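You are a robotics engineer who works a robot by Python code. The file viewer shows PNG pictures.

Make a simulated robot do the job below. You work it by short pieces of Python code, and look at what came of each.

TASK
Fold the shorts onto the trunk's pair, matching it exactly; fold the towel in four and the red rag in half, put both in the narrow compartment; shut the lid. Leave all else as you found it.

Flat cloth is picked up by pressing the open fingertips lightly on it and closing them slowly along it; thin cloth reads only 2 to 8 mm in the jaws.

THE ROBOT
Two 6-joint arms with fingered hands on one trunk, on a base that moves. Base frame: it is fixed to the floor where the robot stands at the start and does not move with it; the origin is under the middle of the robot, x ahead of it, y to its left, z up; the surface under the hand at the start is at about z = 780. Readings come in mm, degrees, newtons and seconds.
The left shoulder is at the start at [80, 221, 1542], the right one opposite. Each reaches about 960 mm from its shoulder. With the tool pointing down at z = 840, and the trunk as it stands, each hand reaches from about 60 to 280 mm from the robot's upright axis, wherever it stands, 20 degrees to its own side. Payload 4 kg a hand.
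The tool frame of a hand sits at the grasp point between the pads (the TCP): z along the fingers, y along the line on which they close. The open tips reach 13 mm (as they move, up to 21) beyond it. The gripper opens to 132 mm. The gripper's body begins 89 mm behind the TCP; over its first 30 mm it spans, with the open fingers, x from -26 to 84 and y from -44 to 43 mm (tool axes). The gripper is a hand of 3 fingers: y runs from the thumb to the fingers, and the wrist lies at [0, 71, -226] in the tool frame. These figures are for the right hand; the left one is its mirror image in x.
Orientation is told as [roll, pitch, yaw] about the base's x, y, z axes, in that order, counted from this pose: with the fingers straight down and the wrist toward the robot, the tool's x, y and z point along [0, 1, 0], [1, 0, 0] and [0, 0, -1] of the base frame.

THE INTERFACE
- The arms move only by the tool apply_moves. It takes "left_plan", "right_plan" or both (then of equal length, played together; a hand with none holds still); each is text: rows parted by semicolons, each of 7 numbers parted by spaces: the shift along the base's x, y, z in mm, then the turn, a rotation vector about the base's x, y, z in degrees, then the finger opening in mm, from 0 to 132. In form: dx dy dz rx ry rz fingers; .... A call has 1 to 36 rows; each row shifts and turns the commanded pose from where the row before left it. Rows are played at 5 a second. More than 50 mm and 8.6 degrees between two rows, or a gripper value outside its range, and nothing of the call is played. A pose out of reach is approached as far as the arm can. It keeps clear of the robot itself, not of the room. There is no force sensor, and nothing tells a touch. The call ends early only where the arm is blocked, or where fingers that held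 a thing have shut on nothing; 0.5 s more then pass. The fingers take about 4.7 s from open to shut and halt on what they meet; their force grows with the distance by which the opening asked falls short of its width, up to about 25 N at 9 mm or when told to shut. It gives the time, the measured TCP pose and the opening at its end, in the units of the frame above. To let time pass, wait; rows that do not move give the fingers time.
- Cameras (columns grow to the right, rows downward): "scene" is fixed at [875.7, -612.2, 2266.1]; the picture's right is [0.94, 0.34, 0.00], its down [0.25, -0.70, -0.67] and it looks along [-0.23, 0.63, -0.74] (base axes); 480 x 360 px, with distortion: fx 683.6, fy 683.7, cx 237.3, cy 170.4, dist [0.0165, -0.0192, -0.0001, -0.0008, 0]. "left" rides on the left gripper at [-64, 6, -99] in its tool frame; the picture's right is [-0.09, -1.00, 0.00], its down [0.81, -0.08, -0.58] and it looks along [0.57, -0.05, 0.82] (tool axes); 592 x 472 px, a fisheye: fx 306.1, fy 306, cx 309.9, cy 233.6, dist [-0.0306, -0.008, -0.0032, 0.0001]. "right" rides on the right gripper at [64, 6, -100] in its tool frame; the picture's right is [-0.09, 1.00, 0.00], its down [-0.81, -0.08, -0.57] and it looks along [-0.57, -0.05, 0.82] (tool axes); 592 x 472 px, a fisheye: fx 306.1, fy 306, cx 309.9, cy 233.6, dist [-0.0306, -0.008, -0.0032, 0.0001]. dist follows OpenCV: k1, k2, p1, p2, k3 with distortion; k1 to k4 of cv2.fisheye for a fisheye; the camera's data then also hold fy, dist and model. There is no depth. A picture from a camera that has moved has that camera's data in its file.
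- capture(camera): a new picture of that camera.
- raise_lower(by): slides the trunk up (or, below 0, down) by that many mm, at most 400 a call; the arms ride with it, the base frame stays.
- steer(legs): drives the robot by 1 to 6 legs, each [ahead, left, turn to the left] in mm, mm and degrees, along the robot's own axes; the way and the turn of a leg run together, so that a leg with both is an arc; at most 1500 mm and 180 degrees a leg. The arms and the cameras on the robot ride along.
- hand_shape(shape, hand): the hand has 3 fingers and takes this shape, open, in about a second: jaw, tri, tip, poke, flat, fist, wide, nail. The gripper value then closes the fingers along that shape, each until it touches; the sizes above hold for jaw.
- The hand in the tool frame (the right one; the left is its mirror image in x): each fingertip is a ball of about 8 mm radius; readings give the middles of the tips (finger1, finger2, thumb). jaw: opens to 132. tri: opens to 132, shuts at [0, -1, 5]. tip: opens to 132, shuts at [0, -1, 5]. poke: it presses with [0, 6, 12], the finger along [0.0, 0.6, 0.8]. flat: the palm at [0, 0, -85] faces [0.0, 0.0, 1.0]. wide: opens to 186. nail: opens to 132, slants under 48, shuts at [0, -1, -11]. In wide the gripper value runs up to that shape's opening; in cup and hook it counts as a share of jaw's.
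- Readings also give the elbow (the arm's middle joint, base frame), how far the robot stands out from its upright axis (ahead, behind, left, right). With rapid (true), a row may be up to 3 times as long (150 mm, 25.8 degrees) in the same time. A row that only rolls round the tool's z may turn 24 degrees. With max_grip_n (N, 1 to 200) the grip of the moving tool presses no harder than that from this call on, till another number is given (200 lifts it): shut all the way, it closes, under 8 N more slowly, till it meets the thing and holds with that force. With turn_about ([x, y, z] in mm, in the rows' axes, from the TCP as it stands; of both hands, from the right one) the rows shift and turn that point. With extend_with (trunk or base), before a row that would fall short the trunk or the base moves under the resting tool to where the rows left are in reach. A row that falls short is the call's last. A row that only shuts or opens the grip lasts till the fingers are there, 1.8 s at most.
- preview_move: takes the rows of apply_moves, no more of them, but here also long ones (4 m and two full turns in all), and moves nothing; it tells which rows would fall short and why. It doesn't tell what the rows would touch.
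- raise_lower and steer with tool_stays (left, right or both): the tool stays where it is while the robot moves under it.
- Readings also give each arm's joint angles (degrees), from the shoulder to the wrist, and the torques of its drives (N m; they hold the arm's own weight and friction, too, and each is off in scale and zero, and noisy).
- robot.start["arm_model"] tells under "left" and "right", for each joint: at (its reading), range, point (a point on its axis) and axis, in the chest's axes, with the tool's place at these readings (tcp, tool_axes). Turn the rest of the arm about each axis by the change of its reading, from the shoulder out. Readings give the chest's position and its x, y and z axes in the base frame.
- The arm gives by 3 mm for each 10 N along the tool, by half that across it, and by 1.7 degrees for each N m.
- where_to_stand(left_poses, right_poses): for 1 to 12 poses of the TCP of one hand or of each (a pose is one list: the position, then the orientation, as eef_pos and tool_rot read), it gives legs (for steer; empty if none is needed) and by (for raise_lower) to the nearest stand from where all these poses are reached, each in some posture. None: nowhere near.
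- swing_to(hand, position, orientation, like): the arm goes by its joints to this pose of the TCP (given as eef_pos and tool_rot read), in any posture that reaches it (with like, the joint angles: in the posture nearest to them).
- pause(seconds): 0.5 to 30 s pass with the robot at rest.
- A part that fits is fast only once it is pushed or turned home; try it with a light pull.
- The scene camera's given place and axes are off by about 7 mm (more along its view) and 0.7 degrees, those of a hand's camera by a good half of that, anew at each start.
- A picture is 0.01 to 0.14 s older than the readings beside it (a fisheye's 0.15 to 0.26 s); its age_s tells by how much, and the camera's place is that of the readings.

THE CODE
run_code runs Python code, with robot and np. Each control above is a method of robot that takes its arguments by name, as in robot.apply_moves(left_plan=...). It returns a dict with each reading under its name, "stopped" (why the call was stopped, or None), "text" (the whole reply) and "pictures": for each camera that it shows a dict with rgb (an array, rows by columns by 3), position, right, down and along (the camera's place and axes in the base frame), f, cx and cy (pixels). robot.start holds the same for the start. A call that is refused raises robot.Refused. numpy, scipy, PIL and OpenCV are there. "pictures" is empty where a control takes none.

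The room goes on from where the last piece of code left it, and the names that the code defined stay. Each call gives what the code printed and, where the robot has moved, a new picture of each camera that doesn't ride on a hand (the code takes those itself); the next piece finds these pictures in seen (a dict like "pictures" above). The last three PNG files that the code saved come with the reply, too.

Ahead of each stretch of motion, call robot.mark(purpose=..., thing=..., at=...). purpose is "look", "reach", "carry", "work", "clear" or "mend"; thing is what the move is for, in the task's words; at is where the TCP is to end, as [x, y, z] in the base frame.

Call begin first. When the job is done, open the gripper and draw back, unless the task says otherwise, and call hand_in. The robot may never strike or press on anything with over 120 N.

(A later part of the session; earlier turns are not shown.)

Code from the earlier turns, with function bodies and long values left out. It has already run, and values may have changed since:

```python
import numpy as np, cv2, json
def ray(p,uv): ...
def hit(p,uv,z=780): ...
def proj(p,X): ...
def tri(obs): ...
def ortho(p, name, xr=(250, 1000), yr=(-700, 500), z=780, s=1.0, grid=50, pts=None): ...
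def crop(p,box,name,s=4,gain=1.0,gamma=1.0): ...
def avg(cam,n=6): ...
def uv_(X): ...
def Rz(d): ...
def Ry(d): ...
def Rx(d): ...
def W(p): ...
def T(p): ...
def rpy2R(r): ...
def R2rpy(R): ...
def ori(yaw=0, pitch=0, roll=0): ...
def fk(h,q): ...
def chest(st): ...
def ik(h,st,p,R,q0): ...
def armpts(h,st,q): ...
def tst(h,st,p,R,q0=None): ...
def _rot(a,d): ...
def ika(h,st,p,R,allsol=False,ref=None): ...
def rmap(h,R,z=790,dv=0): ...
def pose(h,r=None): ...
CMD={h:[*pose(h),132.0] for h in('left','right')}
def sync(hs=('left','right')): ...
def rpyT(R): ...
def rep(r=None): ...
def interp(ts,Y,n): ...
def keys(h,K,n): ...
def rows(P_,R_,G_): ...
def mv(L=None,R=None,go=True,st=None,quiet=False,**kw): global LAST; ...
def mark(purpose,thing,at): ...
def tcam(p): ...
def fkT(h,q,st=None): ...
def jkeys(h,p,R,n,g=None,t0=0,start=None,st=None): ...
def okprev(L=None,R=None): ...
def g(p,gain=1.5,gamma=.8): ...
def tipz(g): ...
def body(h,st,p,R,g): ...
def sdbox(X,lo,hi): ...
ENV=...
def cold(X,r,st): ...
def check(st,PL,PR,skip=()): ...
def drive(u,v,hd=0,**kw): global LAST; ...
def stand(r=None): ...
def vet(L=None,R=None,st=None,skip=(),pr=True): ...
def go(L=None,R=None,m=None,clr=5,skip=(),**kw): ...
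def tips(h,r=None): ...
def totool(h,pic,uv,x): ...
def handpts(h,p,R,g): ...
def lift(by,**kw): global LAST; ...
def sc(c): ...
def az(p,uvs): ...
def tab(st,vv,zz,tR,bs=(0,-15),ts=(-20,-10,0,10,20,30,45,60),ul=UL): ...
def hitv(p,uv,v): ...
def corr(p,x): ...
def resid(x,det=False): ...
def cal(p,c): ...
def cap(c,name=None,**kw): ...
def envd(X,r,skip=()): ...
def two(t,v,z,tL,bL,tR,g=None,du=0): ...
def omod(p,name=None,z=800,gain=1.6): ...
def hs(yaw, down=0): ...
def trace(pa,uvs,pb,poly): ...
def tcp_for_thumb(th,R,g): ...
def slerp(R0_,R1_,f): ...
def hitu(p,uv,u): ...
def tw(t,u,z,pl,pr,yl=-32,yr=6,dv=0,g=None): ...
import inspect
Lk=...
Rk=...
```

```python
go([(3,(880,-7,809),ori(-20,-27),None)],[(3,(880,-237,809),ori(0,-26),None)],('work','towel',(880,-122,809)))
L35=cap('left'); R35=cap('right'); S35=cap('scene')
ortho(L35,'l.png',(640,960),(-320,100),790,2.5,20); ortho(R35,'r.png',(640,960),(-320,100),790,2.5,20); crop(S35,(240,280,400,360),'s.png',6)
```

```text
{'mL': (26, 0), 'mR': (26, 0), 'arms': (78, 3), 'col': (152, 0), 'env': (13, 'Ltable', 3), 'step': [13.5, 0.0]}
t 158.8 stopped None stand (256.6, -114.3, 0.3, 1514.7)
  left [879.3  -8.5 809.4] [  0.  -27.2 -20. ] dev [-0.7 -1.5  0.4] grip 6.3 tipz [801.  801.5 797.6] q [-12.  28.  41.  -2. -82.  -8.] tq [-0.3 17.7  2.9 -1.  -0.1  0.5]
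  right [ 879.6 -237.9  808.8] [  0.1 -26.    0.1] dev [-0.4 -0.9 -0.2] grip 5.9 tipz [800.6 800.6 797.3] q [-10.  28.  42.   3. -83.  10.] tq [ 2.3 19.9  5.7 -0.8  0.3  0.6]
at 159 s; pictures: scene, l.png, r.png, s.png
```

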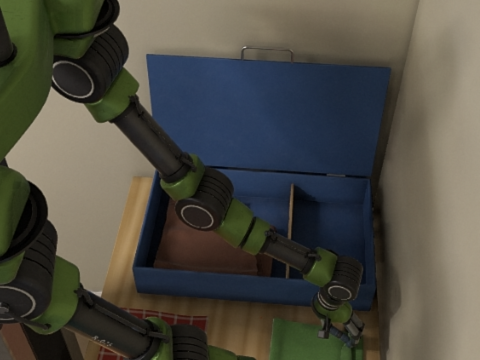

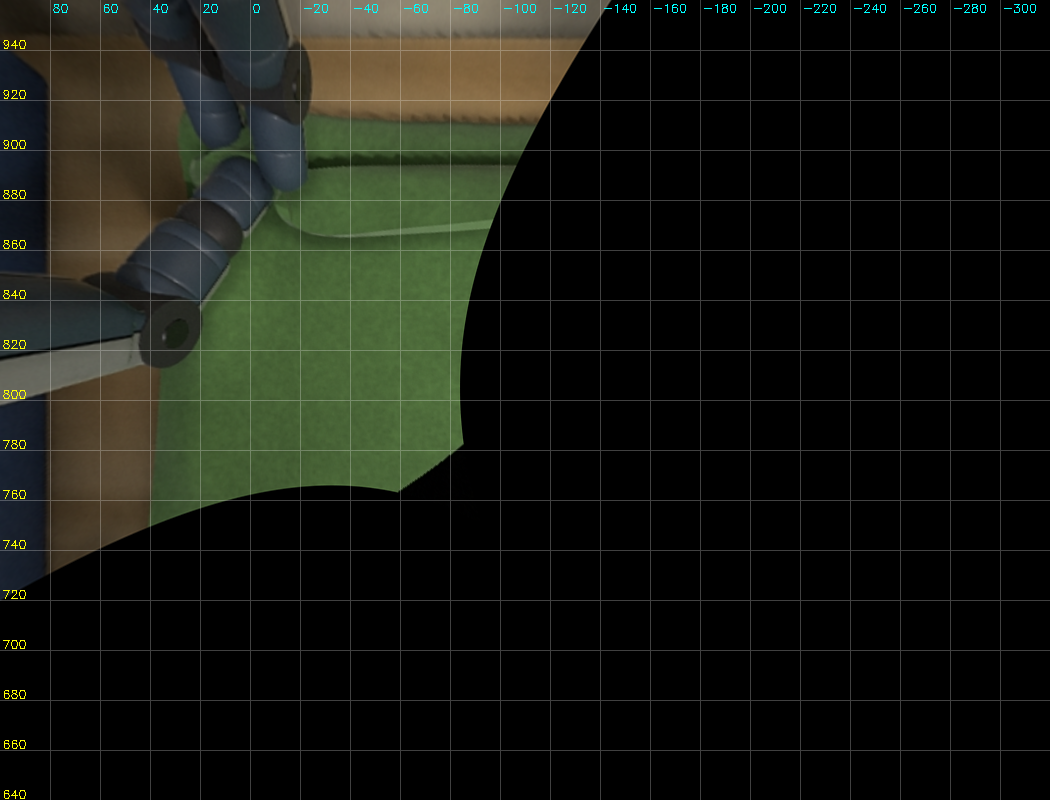

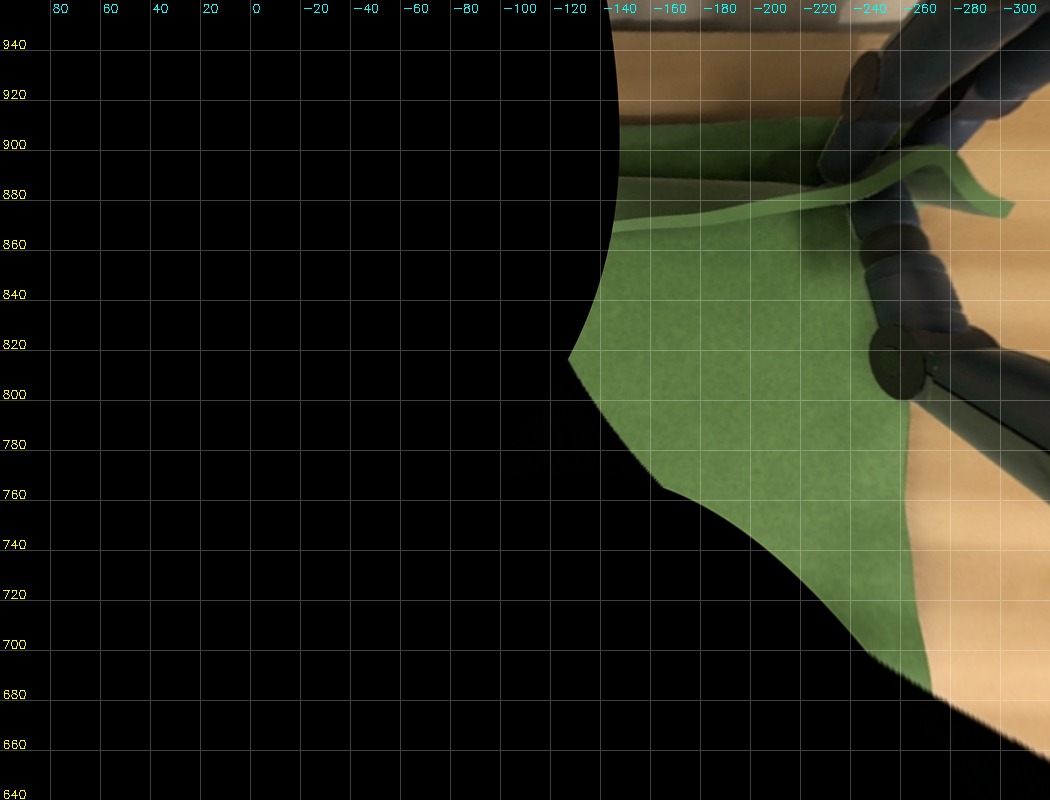

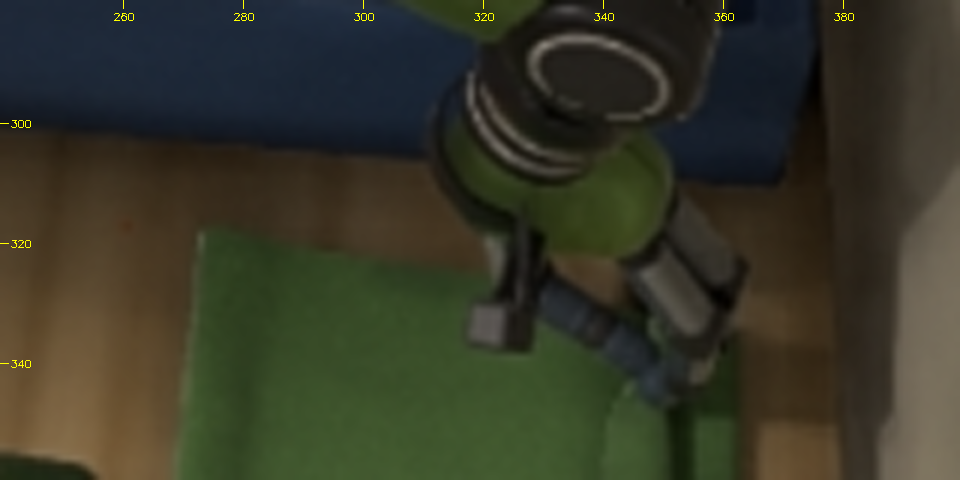

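```python
Lk=[(1,(880,-7,810),ori(-20,-27),12),(4,(888,-7,819),ori(-20,-25),32),(9,(875,-5,905),ori(-20,-28),58)]
Rk=[(1,(880,-237,810),ori(0,-26),12),(4,(888,-237,819),ori(0,-25),32),(9,(875,-237,905),ori(0,-28),58)]
go(Lk,Rk,('clear','towel',(875,-122,905)))
L36=cap('left'); R36=cap('right'); S36=cap('scene')
ortho(L36,'l.png',(640,960),(-320,100),790,2.5,20); ortho(R36,'r.png',(640,960),(-320,100),790,2.5,20); crop(S36,(240,280,400,360),'s.png',6)
```

```text
{'mL': (13, 9), 'mR': (13, 9), 'arms': (77, 3), 'col': (149, 9), 'env': (11, 'Ltable', 1), 'step': [24.6, 1.0]}
t 161.2 stopped None stand (256.6, -114.3, 0.3, 1514.7)
  left [875.3  -5.9 904.9] [ -0.1 -27.9 -19.9] dev [ 0.3 -0.9 -0.1] grip 57.4 tipz [909.7 909.4 874.9] q [ -12.   20.   70.   -2. -102.   -9.] tq [-2.6 15.8  4.2 -0.  -0.2  0. ]
  right [ 876.3 -238.4  904.9] [  0.3 -27.6  -0. ] dev [ 1.3 -1.4 -0.1] grip 57.1 tipz [909.2 909.2 875.8] q [ -10.   20.   71.    2. -102.   11.] tq [ 0.6 17.9  7.5 -0.   0.2  0.2]
at 161 s; pictures: scene, l.png, r.png, s.png
```

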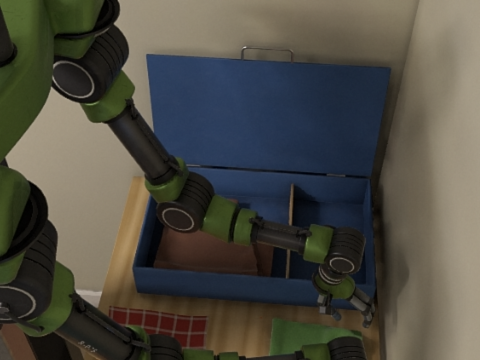

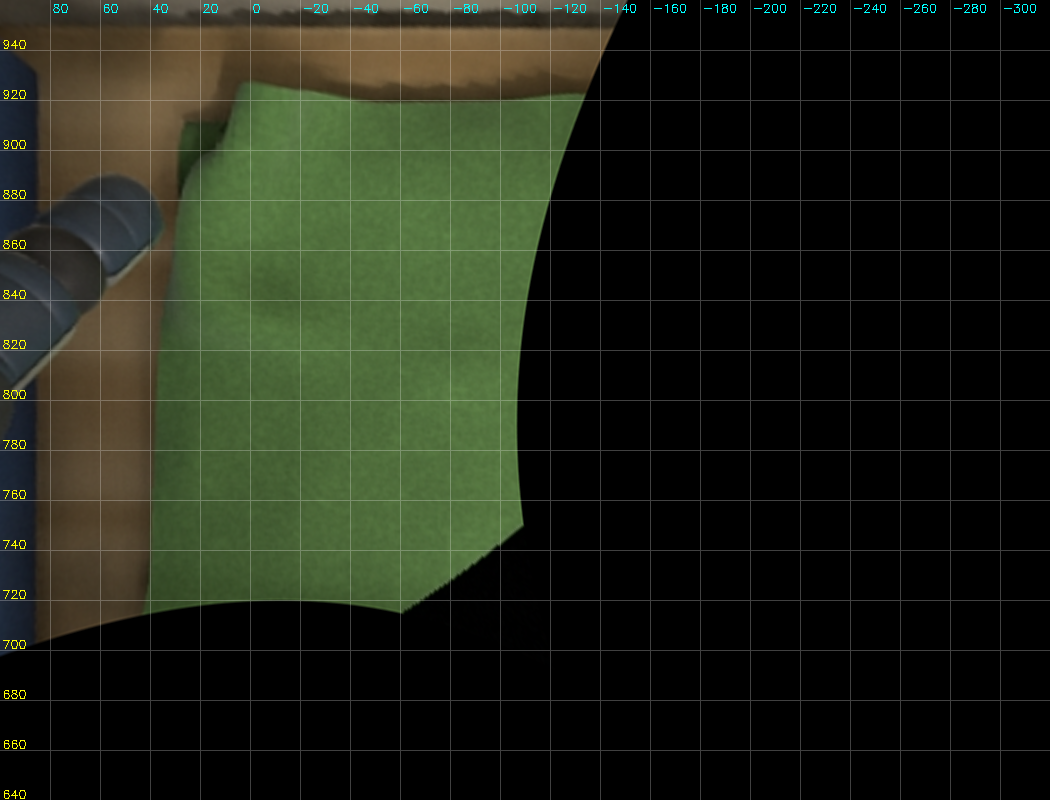

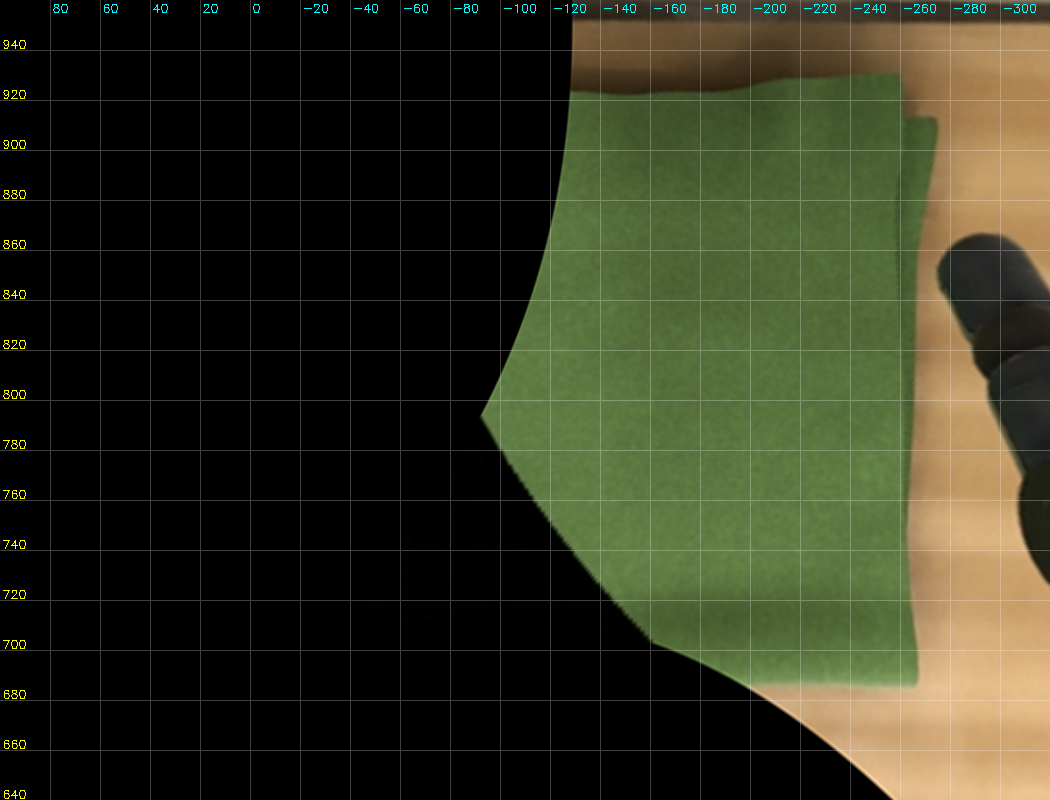

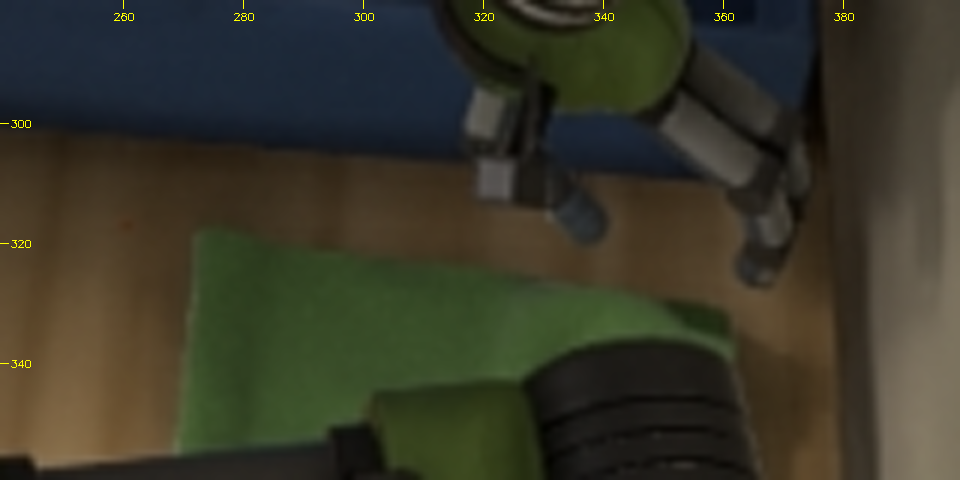

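```python
print(proj(L36,np.array([905,15,790.])), proj(R36,np.array([905,-265,790.])))
a=proj(L36,np.array([905,15,790.])); b=proj(R36,np.array([905,-265,790.]))
a=np.ravel(a).astype(int); b=np.ravel(b).astype(int)
crop(L36,(a[0]-70,max(0,a[1]-70),a[0]+130,a[1]+70),'l.png',6,gain=1.5)
crop(R36,(b[0]-130,max(0,b[1]-70),b[0]+70,b[1]+70),'r.png',6,gain=1.3)
```

```text
[[354.12030281 177.04773339]] [[272.40138159 175.4683974 ]]
at 161 s; pictures: l.png, r.png
```

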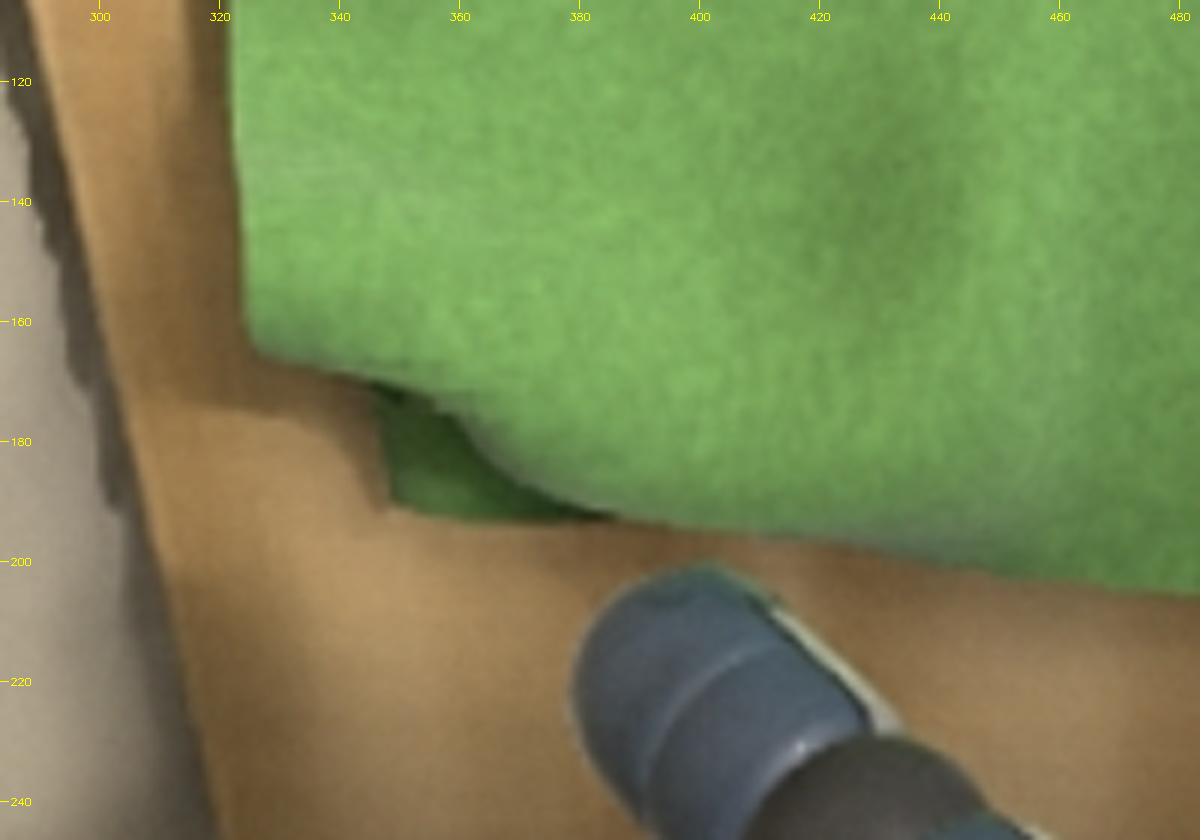

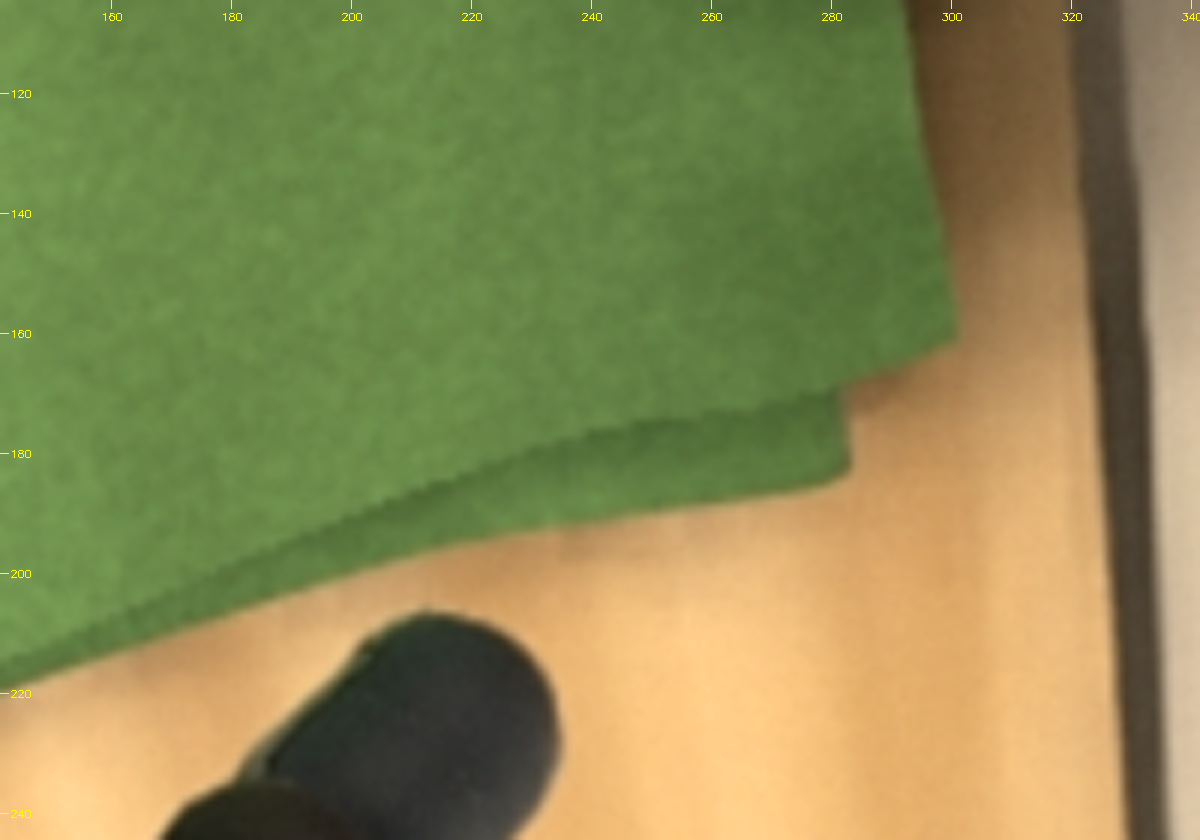

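```python
print(hit(S36,[(272.3,317.7),(361,331.5),(268.5,355)],790))
print(hit(L36,[(348.5,191.5),(325.5,165)],786))
print(hit(R36,[(283,183),(301,161.5)],786))
print(check(stand(),(pose('left')[0],pose('left')[1],58),(pose('right')[0],pose('right')[1],58),('table',)))
res=[]
for cz in (1430,1460,1490,1515):
  for bv in (-200,-114,-30,60):
    for opt in 'AB':
      st=(257,bv,0,cz)
      if opt=='A': PL=(np.array([702,-111,802.]),ori(90),58); PR=(np.array([893,-117,802.]),ori(90),58)
      else: PR=(np.array([702,-111,802.]),ori(-90),58); PL=(np.array([893,-117,802.]),ori(-90),58)
      print(opt,st,check(st,PL,PR,('table',)))
```

```text
[[697.17706787  45.29385944 790.        ]
 [913.00280193  26.44342157 790.        ]
 [693.61068928 -55.04615232 790.        ]]
[[913.85615569  28.34163184 786.        ]
 [929.68787196   4.8562127  786.        ]]
[[ 914.20531301 -275.9894393   786.        ]
 [ 932.34655832 -261.76242058  786.        ]]
{'mL': 13, 'mR': 13, 'arms': 81, 'col': 150, 'env': ('Lwallb', 35)}
A (257, -200, 0, 1430) {'mL': 30, 'mR': -63, 'arms': 19, 'col': 119, 'env': ('Rwallb', 6)}
B (257, -200, 0, 1430) {'mL': 30, 'mR': 46, 'arms': 19, 'col': 125, 'env': ('Lwallb', 6)}
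A (257, -114, 0, 1430) {'mL': 38, 'mR': -26, 'arms': 19, 'col': 122, 'env': ('Rwallb', 6)}
B (257, -114, 0, 1430) {'mL': -28, 'mR': 38, 'arms': 19, 'col': 122, 'env': ('Lwallb', 6)}
A (257, -30, 0, 1430) {'mL': 45, 'mR': 29, 'arms': 19, 'col': 125, 'env': ('Rwallb', 6)}
B (257, -30, 0, 1430) {'mL': -65, 'mR': 30, 'arms': 19, 'col': 119, 'env': ('Lwallb', 6)}
A (257, 60, 0, 1430) {'mL': 50, 'mR': 28, 'arms': -14, 'col': 128, 'env': ('Rwallb', 6)}
B (257, 60, 0, 1430) {'mL': -113, 'mR': 21, 'arms': 19, 'col': 118, 'env': ('Lwallb', 6)}
A (257, -200, 0, 1460) {'mL': 34, 'mR': -79, 'arms': 19, 'col': 120, 'env': ('Rwallb', 6)}
B (257, -200, 0, 1460) {'mL': -16, 'mR': 50, 'arms': 19, 'col': 126, 'env': ('Lwallb', 6)}
A (257, -114, 0, 1460) {'mL': 42, 'mR': -43, 'arms': 19, 'col': 122, 'env': ('Rwallb', 6)}
B (257, -114, 0, 1460) {'mL': -45, 'mR': 42, 'arms': 19, 'col': 122, 'env': ('Lwallb', 6)}
A (257, -30, 0, 1460) {'mL': 49, 'mR': -15, 'arms': 19, 'col': 126, 'env': ('Rwallb', 6)}
B (257, -30, 0, 1460) {'mL': -81, 'mR': 34, 'arms': 19, 'col': 119, 'env': ('Lwallb', 6)}
A (257, 60, 0, 1460) {'mL': 54, 'mR': 35, 'arms': 13, 'col': 129, 'env': ('Rwallb', 6)}
B (257, 60, 0, 1460) {'mL': -128, 'mR': 25, 'arms': 19, 'col': 119, 'env': ('Lwallb', 6)}
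A (257, -200, 0, 1490) {'mL': 38, 'mR': -96, 'arms': 19, 'col': 121, 'env': ('Rwallb', 6)}
B (257, -200, 0, 1490) {'mL': -34, 'mR': 54, 'arms': 19, 'col': 127, 'env': ('Lwallb', 6)}
A (257, -114, 0, 1490) {'mL': 46, 'mR': -60, 'arms': 19, 'col': 124, 'env': ('Rwallb', 6)}
B (257, -114, 0, 1490) {'mL': -62, 'mR': 46, 'arms': 19, 'col': 124, 'env': ('Lwallb', 6)}
A (257, -30, 0, 1490) {'mL': 54, 'mR': -33, 'arms': 19, 'col': 127, 'env': ('Rwallb', 6)}
B (257, -30, 0, 1490) {'mL': -98, 'mR': 38, 'arms': 19, 'col': 121, 'env': ('Lwallb', 6)}
A (257, 60, 0, 1490) {'mL': 58, 'mR': -14, 'arms': 19, 'col': 131, 'env': ('Rwallb', 6)}
B (257, 60, 0, 1490) {'mL': -143, 'mR': 29, 'arms': 19, 'col': 121, 'env': ('Lwallb', 6)}
A (257, -200, 0, 1515) {'mL': 41, 'mR': -110, 'arms': 19, 'col': 123, 'env': ('Rwallb', 6)}
B (257, -200, 0, 1515) {'mL': -50, 'mR': 58, 'arms': 19, 'col': 129, 'env': ('Lwallb', 6)}
A (257, -114, 0, 1515) {'mL': 49, 'mR': -75, 'arms': 19, 'col': 125, 'env': ('Rwallb', 6)}
B (257, -114, 0, 1515) {'mL': -77, 'mR': 50, 'arms': 19, 'col': 125, 'env': ('Lwallb', 6)}
A (257, -30, 0, 1515) {'mL': 57, 'mR': -49, 'arms': 19, 'col': 129, 'env': ('Rwallb', 6)}
B (257, -30, 0, 1515) {'mL': -112, 'mR': 42, 'arms': 19, 'col': 123, 'env': ('Lwallb', 6)}
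A (257, 60, 0, 1515) {'mL': 63, 'mR': -30, 'arms': 19, 'col': 133, 'env': ('Rwallb', 6)}
B (257, 60, 0, 1515) {'mL': -157, 'mR': 33, 'arms': 19, 'col': 123, 'env': ('Lwallb', 6)}
at 161 s; pictures: none, as the robot has not moved
```

```python
st0=stand()
for cz in (1340,1370,1400,1430):
  for lean in (0,3,6):
      st=(st0[0],st0[1],st0[2],cz)
      PL=(np.array([712,-106,800.]),Ry(-lean-1)@ori(90),58); PR=(np.array([894,-112,800.]),Ry(-lean)@ori(90),58)
      print(cz,lean,np.round(PR[1][:,2],2),check(st,PL,PR,('table',)))
print(np.round(ori(0,-30)[:,2],2))
# lay poses
for bu in (260,280):
 for cz in (1500,1540,1585):
  st=(bu,140,0,cz)
  for (u,z,p) in ((800,1065,-55),(860,1065,-60),(900,940,-40),(850,880,-25),(795,825,-5),(800,830,-15)):
    print(bu,cz,u,z,p,check(st,(np.array([u,356,z]),ori(0,p),20),(np.array([u,174,z]),ori(0,p),20),('table',)))
```

```text
1340 0 [ 0.  0. -1.] {'mL': 26, 'mR': 13, 'arms': 12, 'col': 123, 'env': ('Rwallb', 5)}
1340 3 [ 0.05  0.   -1.  ] {'mL': 29, 'mR': 13, 'arms': 12, 'col': 121, 'env': ('Ltfront', 15)}
1340 6 [ 0.1   0.   -0.99] {'mL': 31, 'mR': 13, 'arms': 12, 'col': 119, 'env': ('Ltfront', 13)}
1370 0 [ 0.  0. -1.] {'mL': 30, 'mR': 21, 'arms': 12, 'col': 123, 'env': ('Rwallb', 5)}
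1370 3 [ 0.05  0.   -1.  ] {'mL': 33, 'mR': 19, 'arms': 13, 'col': 121, 'env': ('Rwallb', 17)}
1370 6 [ 0.1   0.   -0.99] {'mL': 35, 'mR': 18, 'arms': 15, 'col': 119, 'env': ('Rwallb', 29)}
1400 0 [ 0.  0. -1.] {'mL': 34, 'mR': -13, 'arms': 12, 'col': 122, 'env': ('Rwallb', 5)}
1400 3 [ 0.05  0.   -1.  ] {'mL': 37, 'mR': -5, 'arms': 13, 'col': 120, 'env': ('Rwallb', 17)}
1400 6 [ 0.1   0.   -0.99] {'mL': 39, 'mR': 25, 'arms': 15, 'col': 118, 'env': ('Rwallb', 29)}
1430 0 [ 0.  0. -1.] {'mL': 38, 'mR': -29, 'arms': 12, 'col': 123, 'env': ('Rwallb', 5)}
1430 3 [ 0.05  0.   -1.  ] {'mL': 41, 'mR': -21, 'arms': 13, 'col': 121, 'env': ('Rwallb', 17)}
1430 6 [ 0.1   0.   -0.99] {'mL': 43, 'mR': -12, 'arms': 15, 'col': 119, 'env': ('Rwallb', 29)}
[ 0.5   0.   -0.87]
260 1500 800 1065 -55 {'mL': 12, 'mR': 10, 'arms': 10, 'col': 101, 'env': ('Llid', 38)}
260 1500 860 1065 -60 {'mL': 19, 'mR': 19, 'arms': 10, 'col': 122, 'env': ('Llid', 38)}
260 1500 900 940 -40 {'mL': 16, 'mR': 21, 'arms': 10, 'col': 145, 'env': ('Lwallb', 30)}
260 1500 850 880 -25 {'mL': 9, 'mR': 17, 'arms': 10, 'col': 148, 'env': ('Llid', 42)}
260 1500 795 825 -5 {'mL': 3, 'mR': -1, 'arms': 10, 'col': 159, 'env': ('Ldiv', 5)}
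260 1500 800 830 -15 {'mL': 8, 'mR': 18, 'arms': 10, 'col': 147, 'env': ('Ldiv', 3)}
260 1540 800 1065 -55 {'mL': 19, 'mR': 17, 'arms': 10, 'col': 91, 'env': ('Llid', 46)}
260 1540 860 1065 -60 {'mL': 26, 'mR': 25, 'arms': 10, 'col': 119, 'env': ('Llid', 43)}
260 1540 900 940 -40 {'mL': 23, 'mR': 29, 'arms': 10, 'col': 145, 'env': ('Lwallb', 30)}
260 1540 850 880 -25 {'mL': 17, 'mR': 26, 'arms': 10, 'col': 149, 'env': ('Llid', 47)}
260 1540 795 825 -5 {'mL': 13, 'mR': -26, 'arms': 10, 'col': 163, 'env': ('Ldiv', 5)}
260 1540 800 830 -15 {'mL': 16, 'mR': 30, 'arms': 10, 'col': 151, 'env': ('Ldiv', 3)}
260 1585 800 1065 -55 {'mL': 26, 'mR': 24, 'arms': 10, 'col': 84, 'env': ('Llid', 53)}
260 1585 860 1065 -60 {'mL': 34, 'mR': 32, 'arms': 10, 'col': 117, 'env': ('Llid', 48)}
260 1585 900 940 -40 {'mL': 31, 'mR': 38, 'arms': 10, 'col': 147, 'env': ('Lwallb', 30)}
260 1585 850 880 -25 {'mL': 26, 'mR': 41, 'arms': 10, 'col': 154, 'env': ('Llid', 50)}
260 1585 795 825 -5 {'mL': -13, 'mR': -56, 'arms': 10, 'col': 160, 'env': ('Ldiv', 5)}
260 1585 800 830 -15 {'mL': 27, 'mR': -26, 'arms': 10, 'col': 157, 'env': ('Ldiv', 3)}
280 1500 800 1065 -55 {'mL': 12, 'mR': 10, 'arms': 10, 'col': 86, 'env': ('Llid', 38)}
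280 1500 860 1065 -60 {'mL': 19, 'mR': 18, 'arms': 10, 'col': 117, 'env': ('Llid', 38)}
280 1500 900 940 -40 {'mL': 15, 'mR': 20, 'arms': 10, 'col': 140, 'env': ('Lwallb', 30)}
280 1500 850 880 -25 {'mL': 8, 'mR': 15, 'arms': 10, 'col': 142, 'env': ('Llid', 41)}
280 1500 795 825 -5 {'mL': 1, 'mR': 14, 'arms': 10, 'col': 153, 'env': ('Ldiv', 5)}
280 1500 800 830 -15 {'mL': 6, 'mR': 15, 'arms': 10, 'col': 142, 'env': ('Ldiv', 3)}
280 1540 800 1065 -55 {'mL': 19, 'mR': 16, 'arms': 10, 'col': 76, 'env': ('Llid', 45)}
280 1540 860 1065 -60 {'mL': 26, 'mR': 24, 'arms': 10, 'col': 108, 'env': ('Llid', 43)}
280 1540 900 940 -40 {'mL': 22, 'mR': 27, 'arms': 10, 'col': 140, 'env': ('Lwallb', 30)}
280 1540 850 880 -25 {'mL': 15, 'mR': 23, 'arms': 10, 'col': 144, 'env': ('Llid', 46)}
280 1540 795 825 -5 {'mL': 10, 'mR': -13, 'arms': 10, 'col': 158, 'env': ('Ldiv', 5)}
280 1540 800 830 -15 {'mL': 14, 'mR': 25, 'arms': 10, 'col': 145, 'env': ('Ldiv', 3)}
280 1585 800 1065 -55 {'mL': 27, 'mR': 23, 'arms': 10, 'col': 70, 'env': ('Llid', 53)}
280 1585 860 1065 -60 {'mL': 34, 'mR': 31, 'arms': 10, 'col': 102, 'env': ('Llid', 48)}
280 1585 900 940 -40 {'mL': 30, 'mR': 36, 'arms': 10, 'col': 141, 'env': ('Lwallb', 30)}
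280 1585 850 880 -25 {'mL': 24, 'mR': 35, 'arms': 10, 'col': 147, 'env': ('Llid', 50)}
280 1585 795 825 -5 {'mL': 26, 'mR': -44, 'arms': 10, 'col': 158, 'env': ('Ldiv', 5)}
280 1585 800 830 -15 {'mL': 24, 'mR': -14, 'arms': 10, 'col': 152, 'env': ('Ldiv', 3)}
at 161 s; pictures: none, as the robot has not moved
```

```python
def pair(t,c,d,th,z,lean,yl=None,yr=None,g=None,ll=None):
    e=np.array([-np.sin(np.radians(th)),np.cos(np.radians(th))])
    c=np.array(c,float)
    yl=th if yl is None else yl; yr=th if yr is None else yr
    ll=lean if ll is None else ll
    return (t,(*(c+d/2*e),z),Ry(-ll)@ori(yl),g),(t,(*(c-d/2*e),z),Ry(-lean)@ori(yr),g)
K=[pair(6,(835,-115),215,28,925,26,yl=16),pair(12,(806,-111),200,62,948,17,yl=58),pair(18,(803,-109),183,90,965,3.5,ll=4.5)]
Lk=[k[0] for k in K]; Rk=[k[1] for k in K]
vet(Lk,Rk); print(okprev(Lk,Rk))
```

```text
{'mL': (7, 5), 'mR': (8, 9), 'arms': (11, 18), 'col': (118, 11), 'env': (18, 'Rwallb', 18), 'step': [20.7, 7.7]}
True
at 161 s; pictures: scene
```

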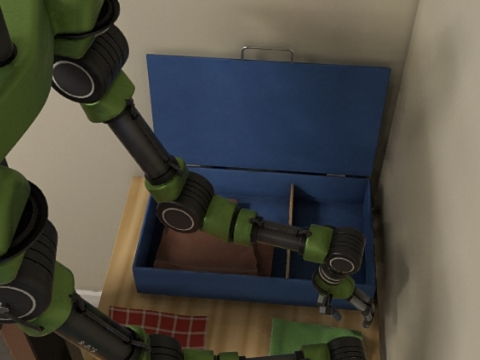

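```python
go(Lk,Rk,('reach','towel',(803,-109,830)))
L37=cap('left'); R37=cap('right'); S37=cap('scene')
ortho(L37,'l.png',(640,960),(-320,100),790,2.5,20); ortho(R37,'r.png',(640,960),(-320,100),790,2.5,20)
st=stand(); print(check((st[0],st[1],st[2],st[3]-135),(pose('left')[0]-[0,0,135],pose('left')[1],58),(pose('right')[0]-[0,0,135],pose('right')[1],58)))
```

```text
{'mL': (7, 5), 'mR': (8, 9), 'arms': (11, 18), 'col': (118, 11), 'env': (18, 'Rwallb', 18), 'step': [20.7, 7.7]}
t 165.4 stopped None stand (256.6, -114.3, 0.3, 1514.7)
  left [ 711.5 -109.5  965.9] [-4.5 -0.2 89.9] dev [ 0.  -0.5  0.9] grip 57.4 tipz [953.8 952.4 953. ] q [-23.   1. 104.  35. -84. 114.] tq [-2.2 11.3  3.8  0.4  0.1  0.2]
  right [ 895.9 -109.9  965. ] [-3.5 -0.1 89.8] dev [ 1.4 -0.9  0. ] grip 57.1 tipz [951.3 952.3 952.9] q [ -28.   42.   42.  -37. -101.  -62.] tq [-0.4 24.   7.  -0.6  0.1  0.3]
{'mL': 30, 'mR': 15, 'arms': 11, 'col': 121, 'env': ('Rwallb', 17)}
at 165 s; pictures: scene, l.png, r.png
```

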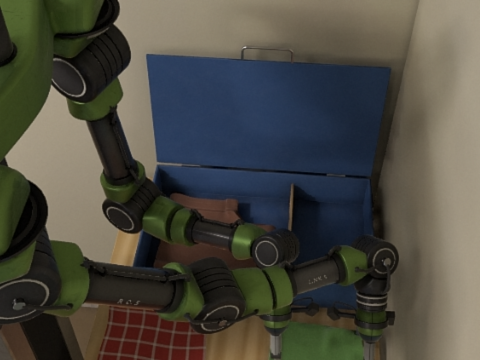

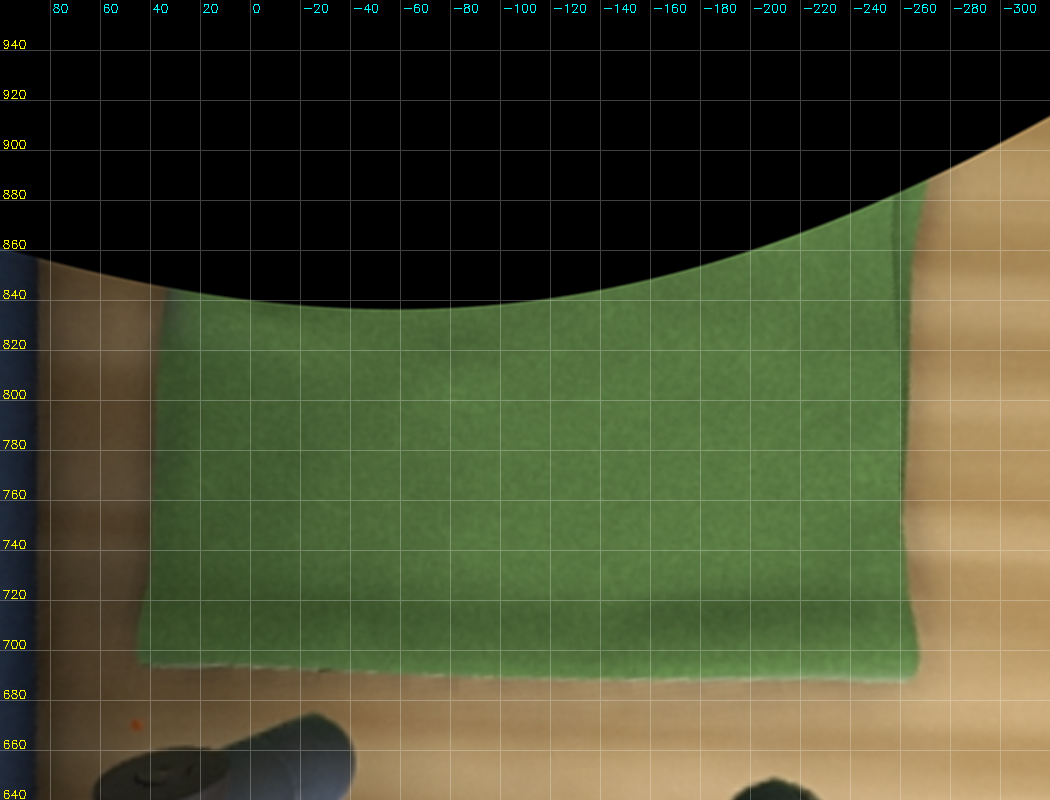

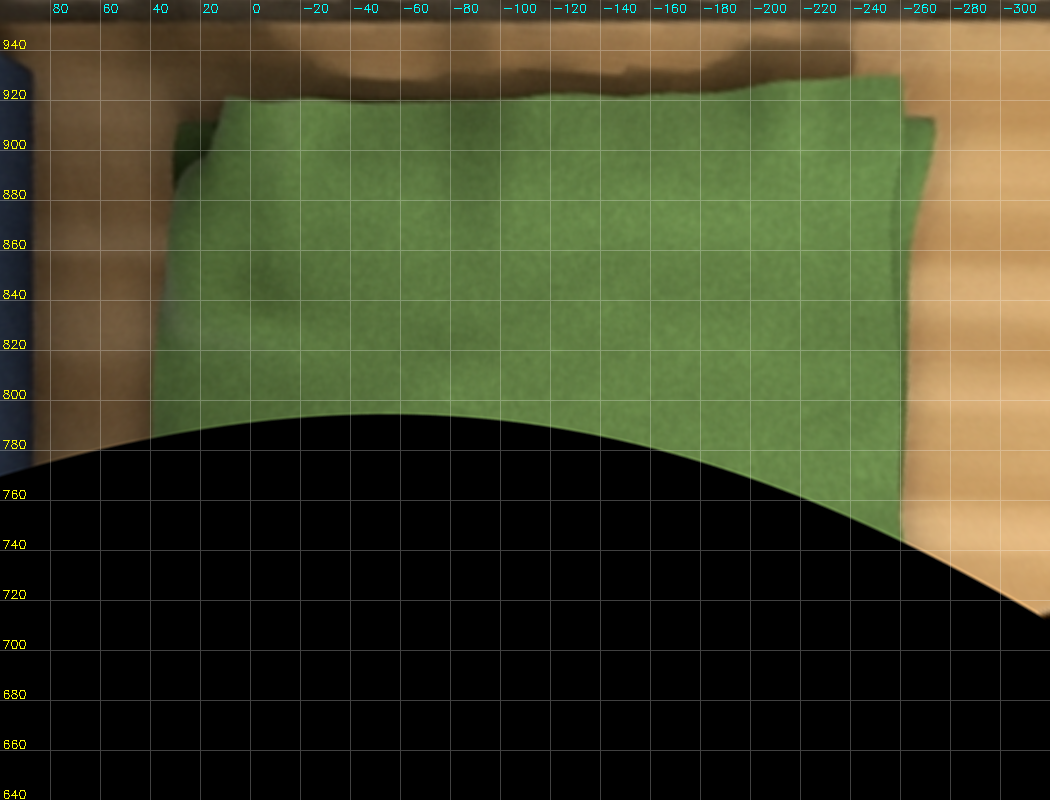

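```python
mark('reach','towel',(803,-109,800))
lift(-140)
sync(); 
RLp=Ry(-4.5)@ori(90); RRp=Ry(-3.5)@ori(90)
go([(2,(712,-106,808),RLp,None),(4,(712,-106,800),RLp,None)],[(2,(894,-111,808),RRp,None),(4,(894,-111,800),RRp,None)],None)
L38=cap('left','l.png'); R38=cap('right','r.png')
```

```text
t 167.6 stopped None stand (256.6, -114.3, 0.3, 1374.7)
  left [ 711.6 -109.5  826.7] [-4.6 -0.2 89.8] dev [ 0.1 -0.5  1.7] grip 57.4 tipz [814.6 813.2 813.8] q [-23.   1. 104.  35. -85. 114.] tq [-2.  12.   4.   0.3  0.   0.1]
  right [ 896.5 -109.5  825.9] [-3.5 -0.1 89.8] dev [ 2.  -0.5  0.9] grip 57.1 tipz [812.2 813.2 813.8] q [ -28.   42.   42.  -37. -101.  -62.] tq [ 0.7 23.5  6.9 -0.6  0.2  0.3]
{'mL': (30, 0), 'mR': (15, 0), 'arms': (11, 0), 'col': (120, 2), 'env': (5, 'Ltable', 4), 'step': [10.9, 0.2]}
t 168.9 stopped None stand (256.6, -114.3, 0.3, 1375.1)
  left [ 711.8 -106.2  800.3] [-4.6 -0.3 90.3] dev [-0.2 -0.2  0.3] grip 57.4 tipz [788.3 786.9 787.3] q [-22.   1. 100.  35. -81. 111.] tq [-1.8 10.   3.1  0.   0.2  0.1]
  right [ 894. -111.  802.] [-3.6 -0.2 90.2] dev [0. 0. 2.] grip 57.1 tipz [788.4 789.4 789.9] q [-28.  44.  36. -36. -96. -59.] tq [ 0.5 21.   4.4 -0.1  0.4  0.3]
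at 169 s; pictures: scene, l.png, r.png
```

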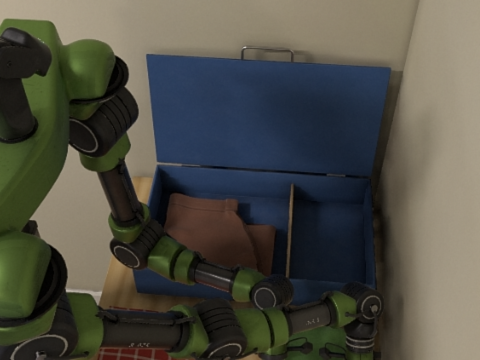

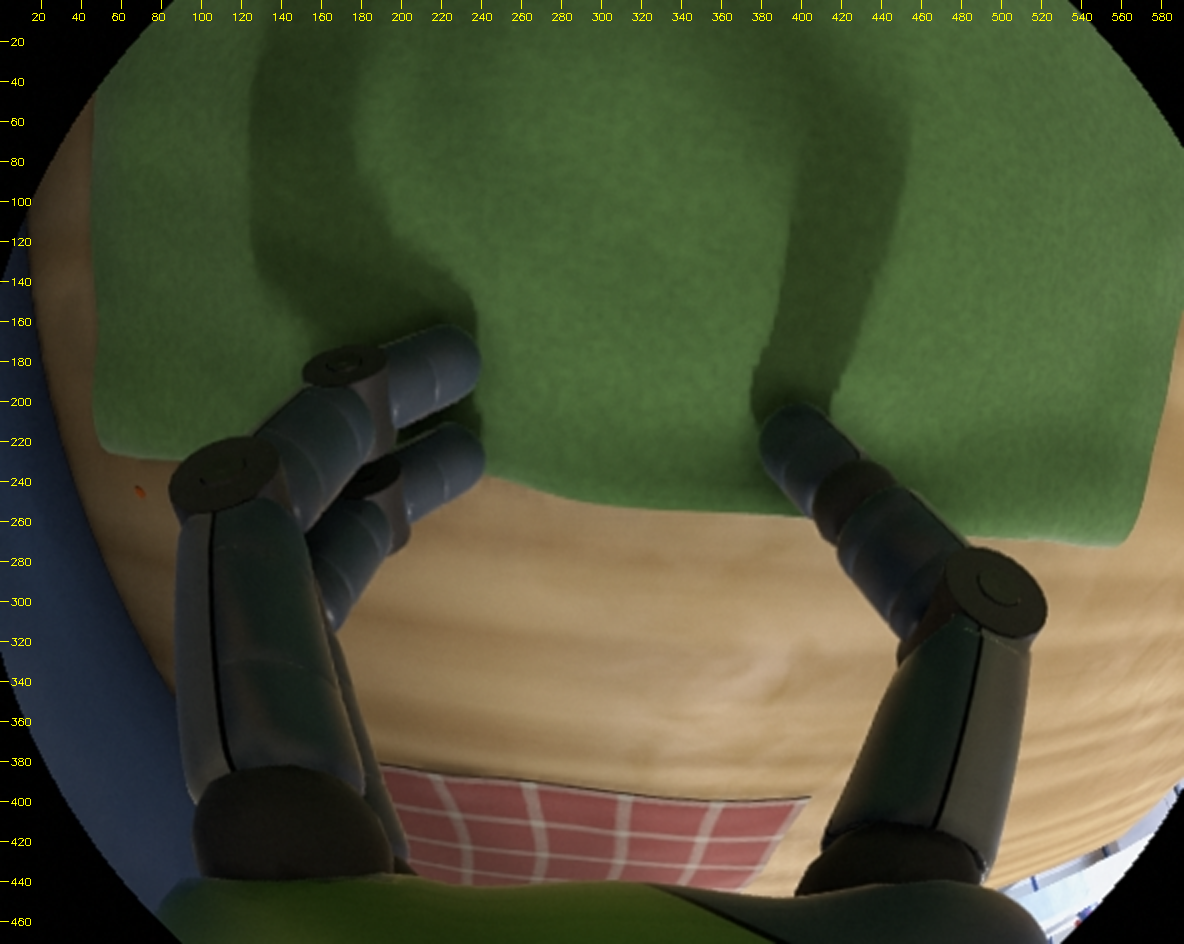

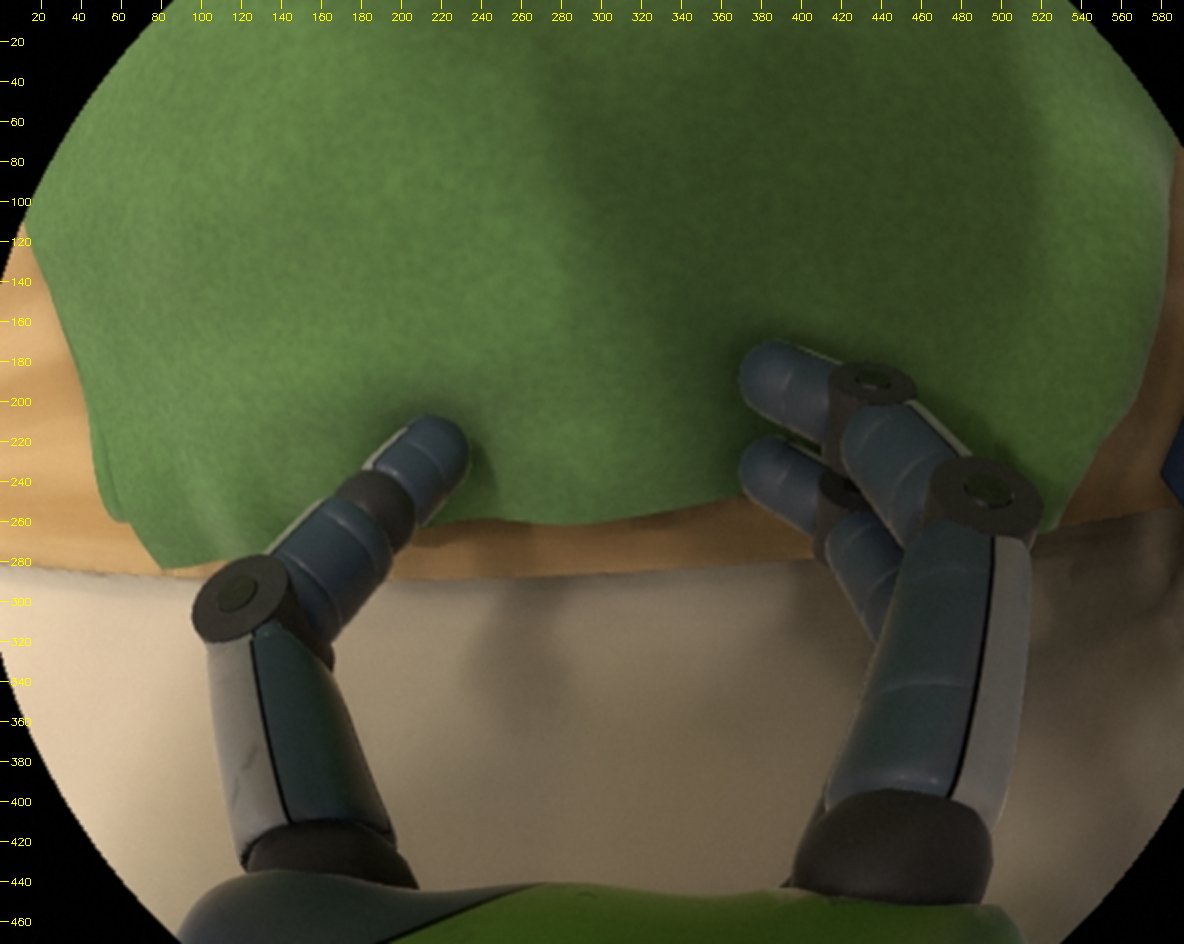

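```python
go([(1,(712,-106,797),RLp,58),(14,(712,-106,797.5),RLp,6),(16,(712,-106,797.5),RLp,0)],[(1,(894,-111,799),RRp,58),(14,(894,-111,799),RRp,6),(16,(894,-111,799),RRp,0)],('reach','towel',(803,-109,798)))
L39=cap('left','l.png'); R39=cap('right','r.png')
```

```text
{'mL': (34, 0), 'mR': (20, 0), 'arms': (13, 0), 'col': (120, 0), 'env': (2, 'Ltable', 1), 'step': [3.0, 0.0]}
NOT RUN
at 169 s; pictures: l.png, r.png
```

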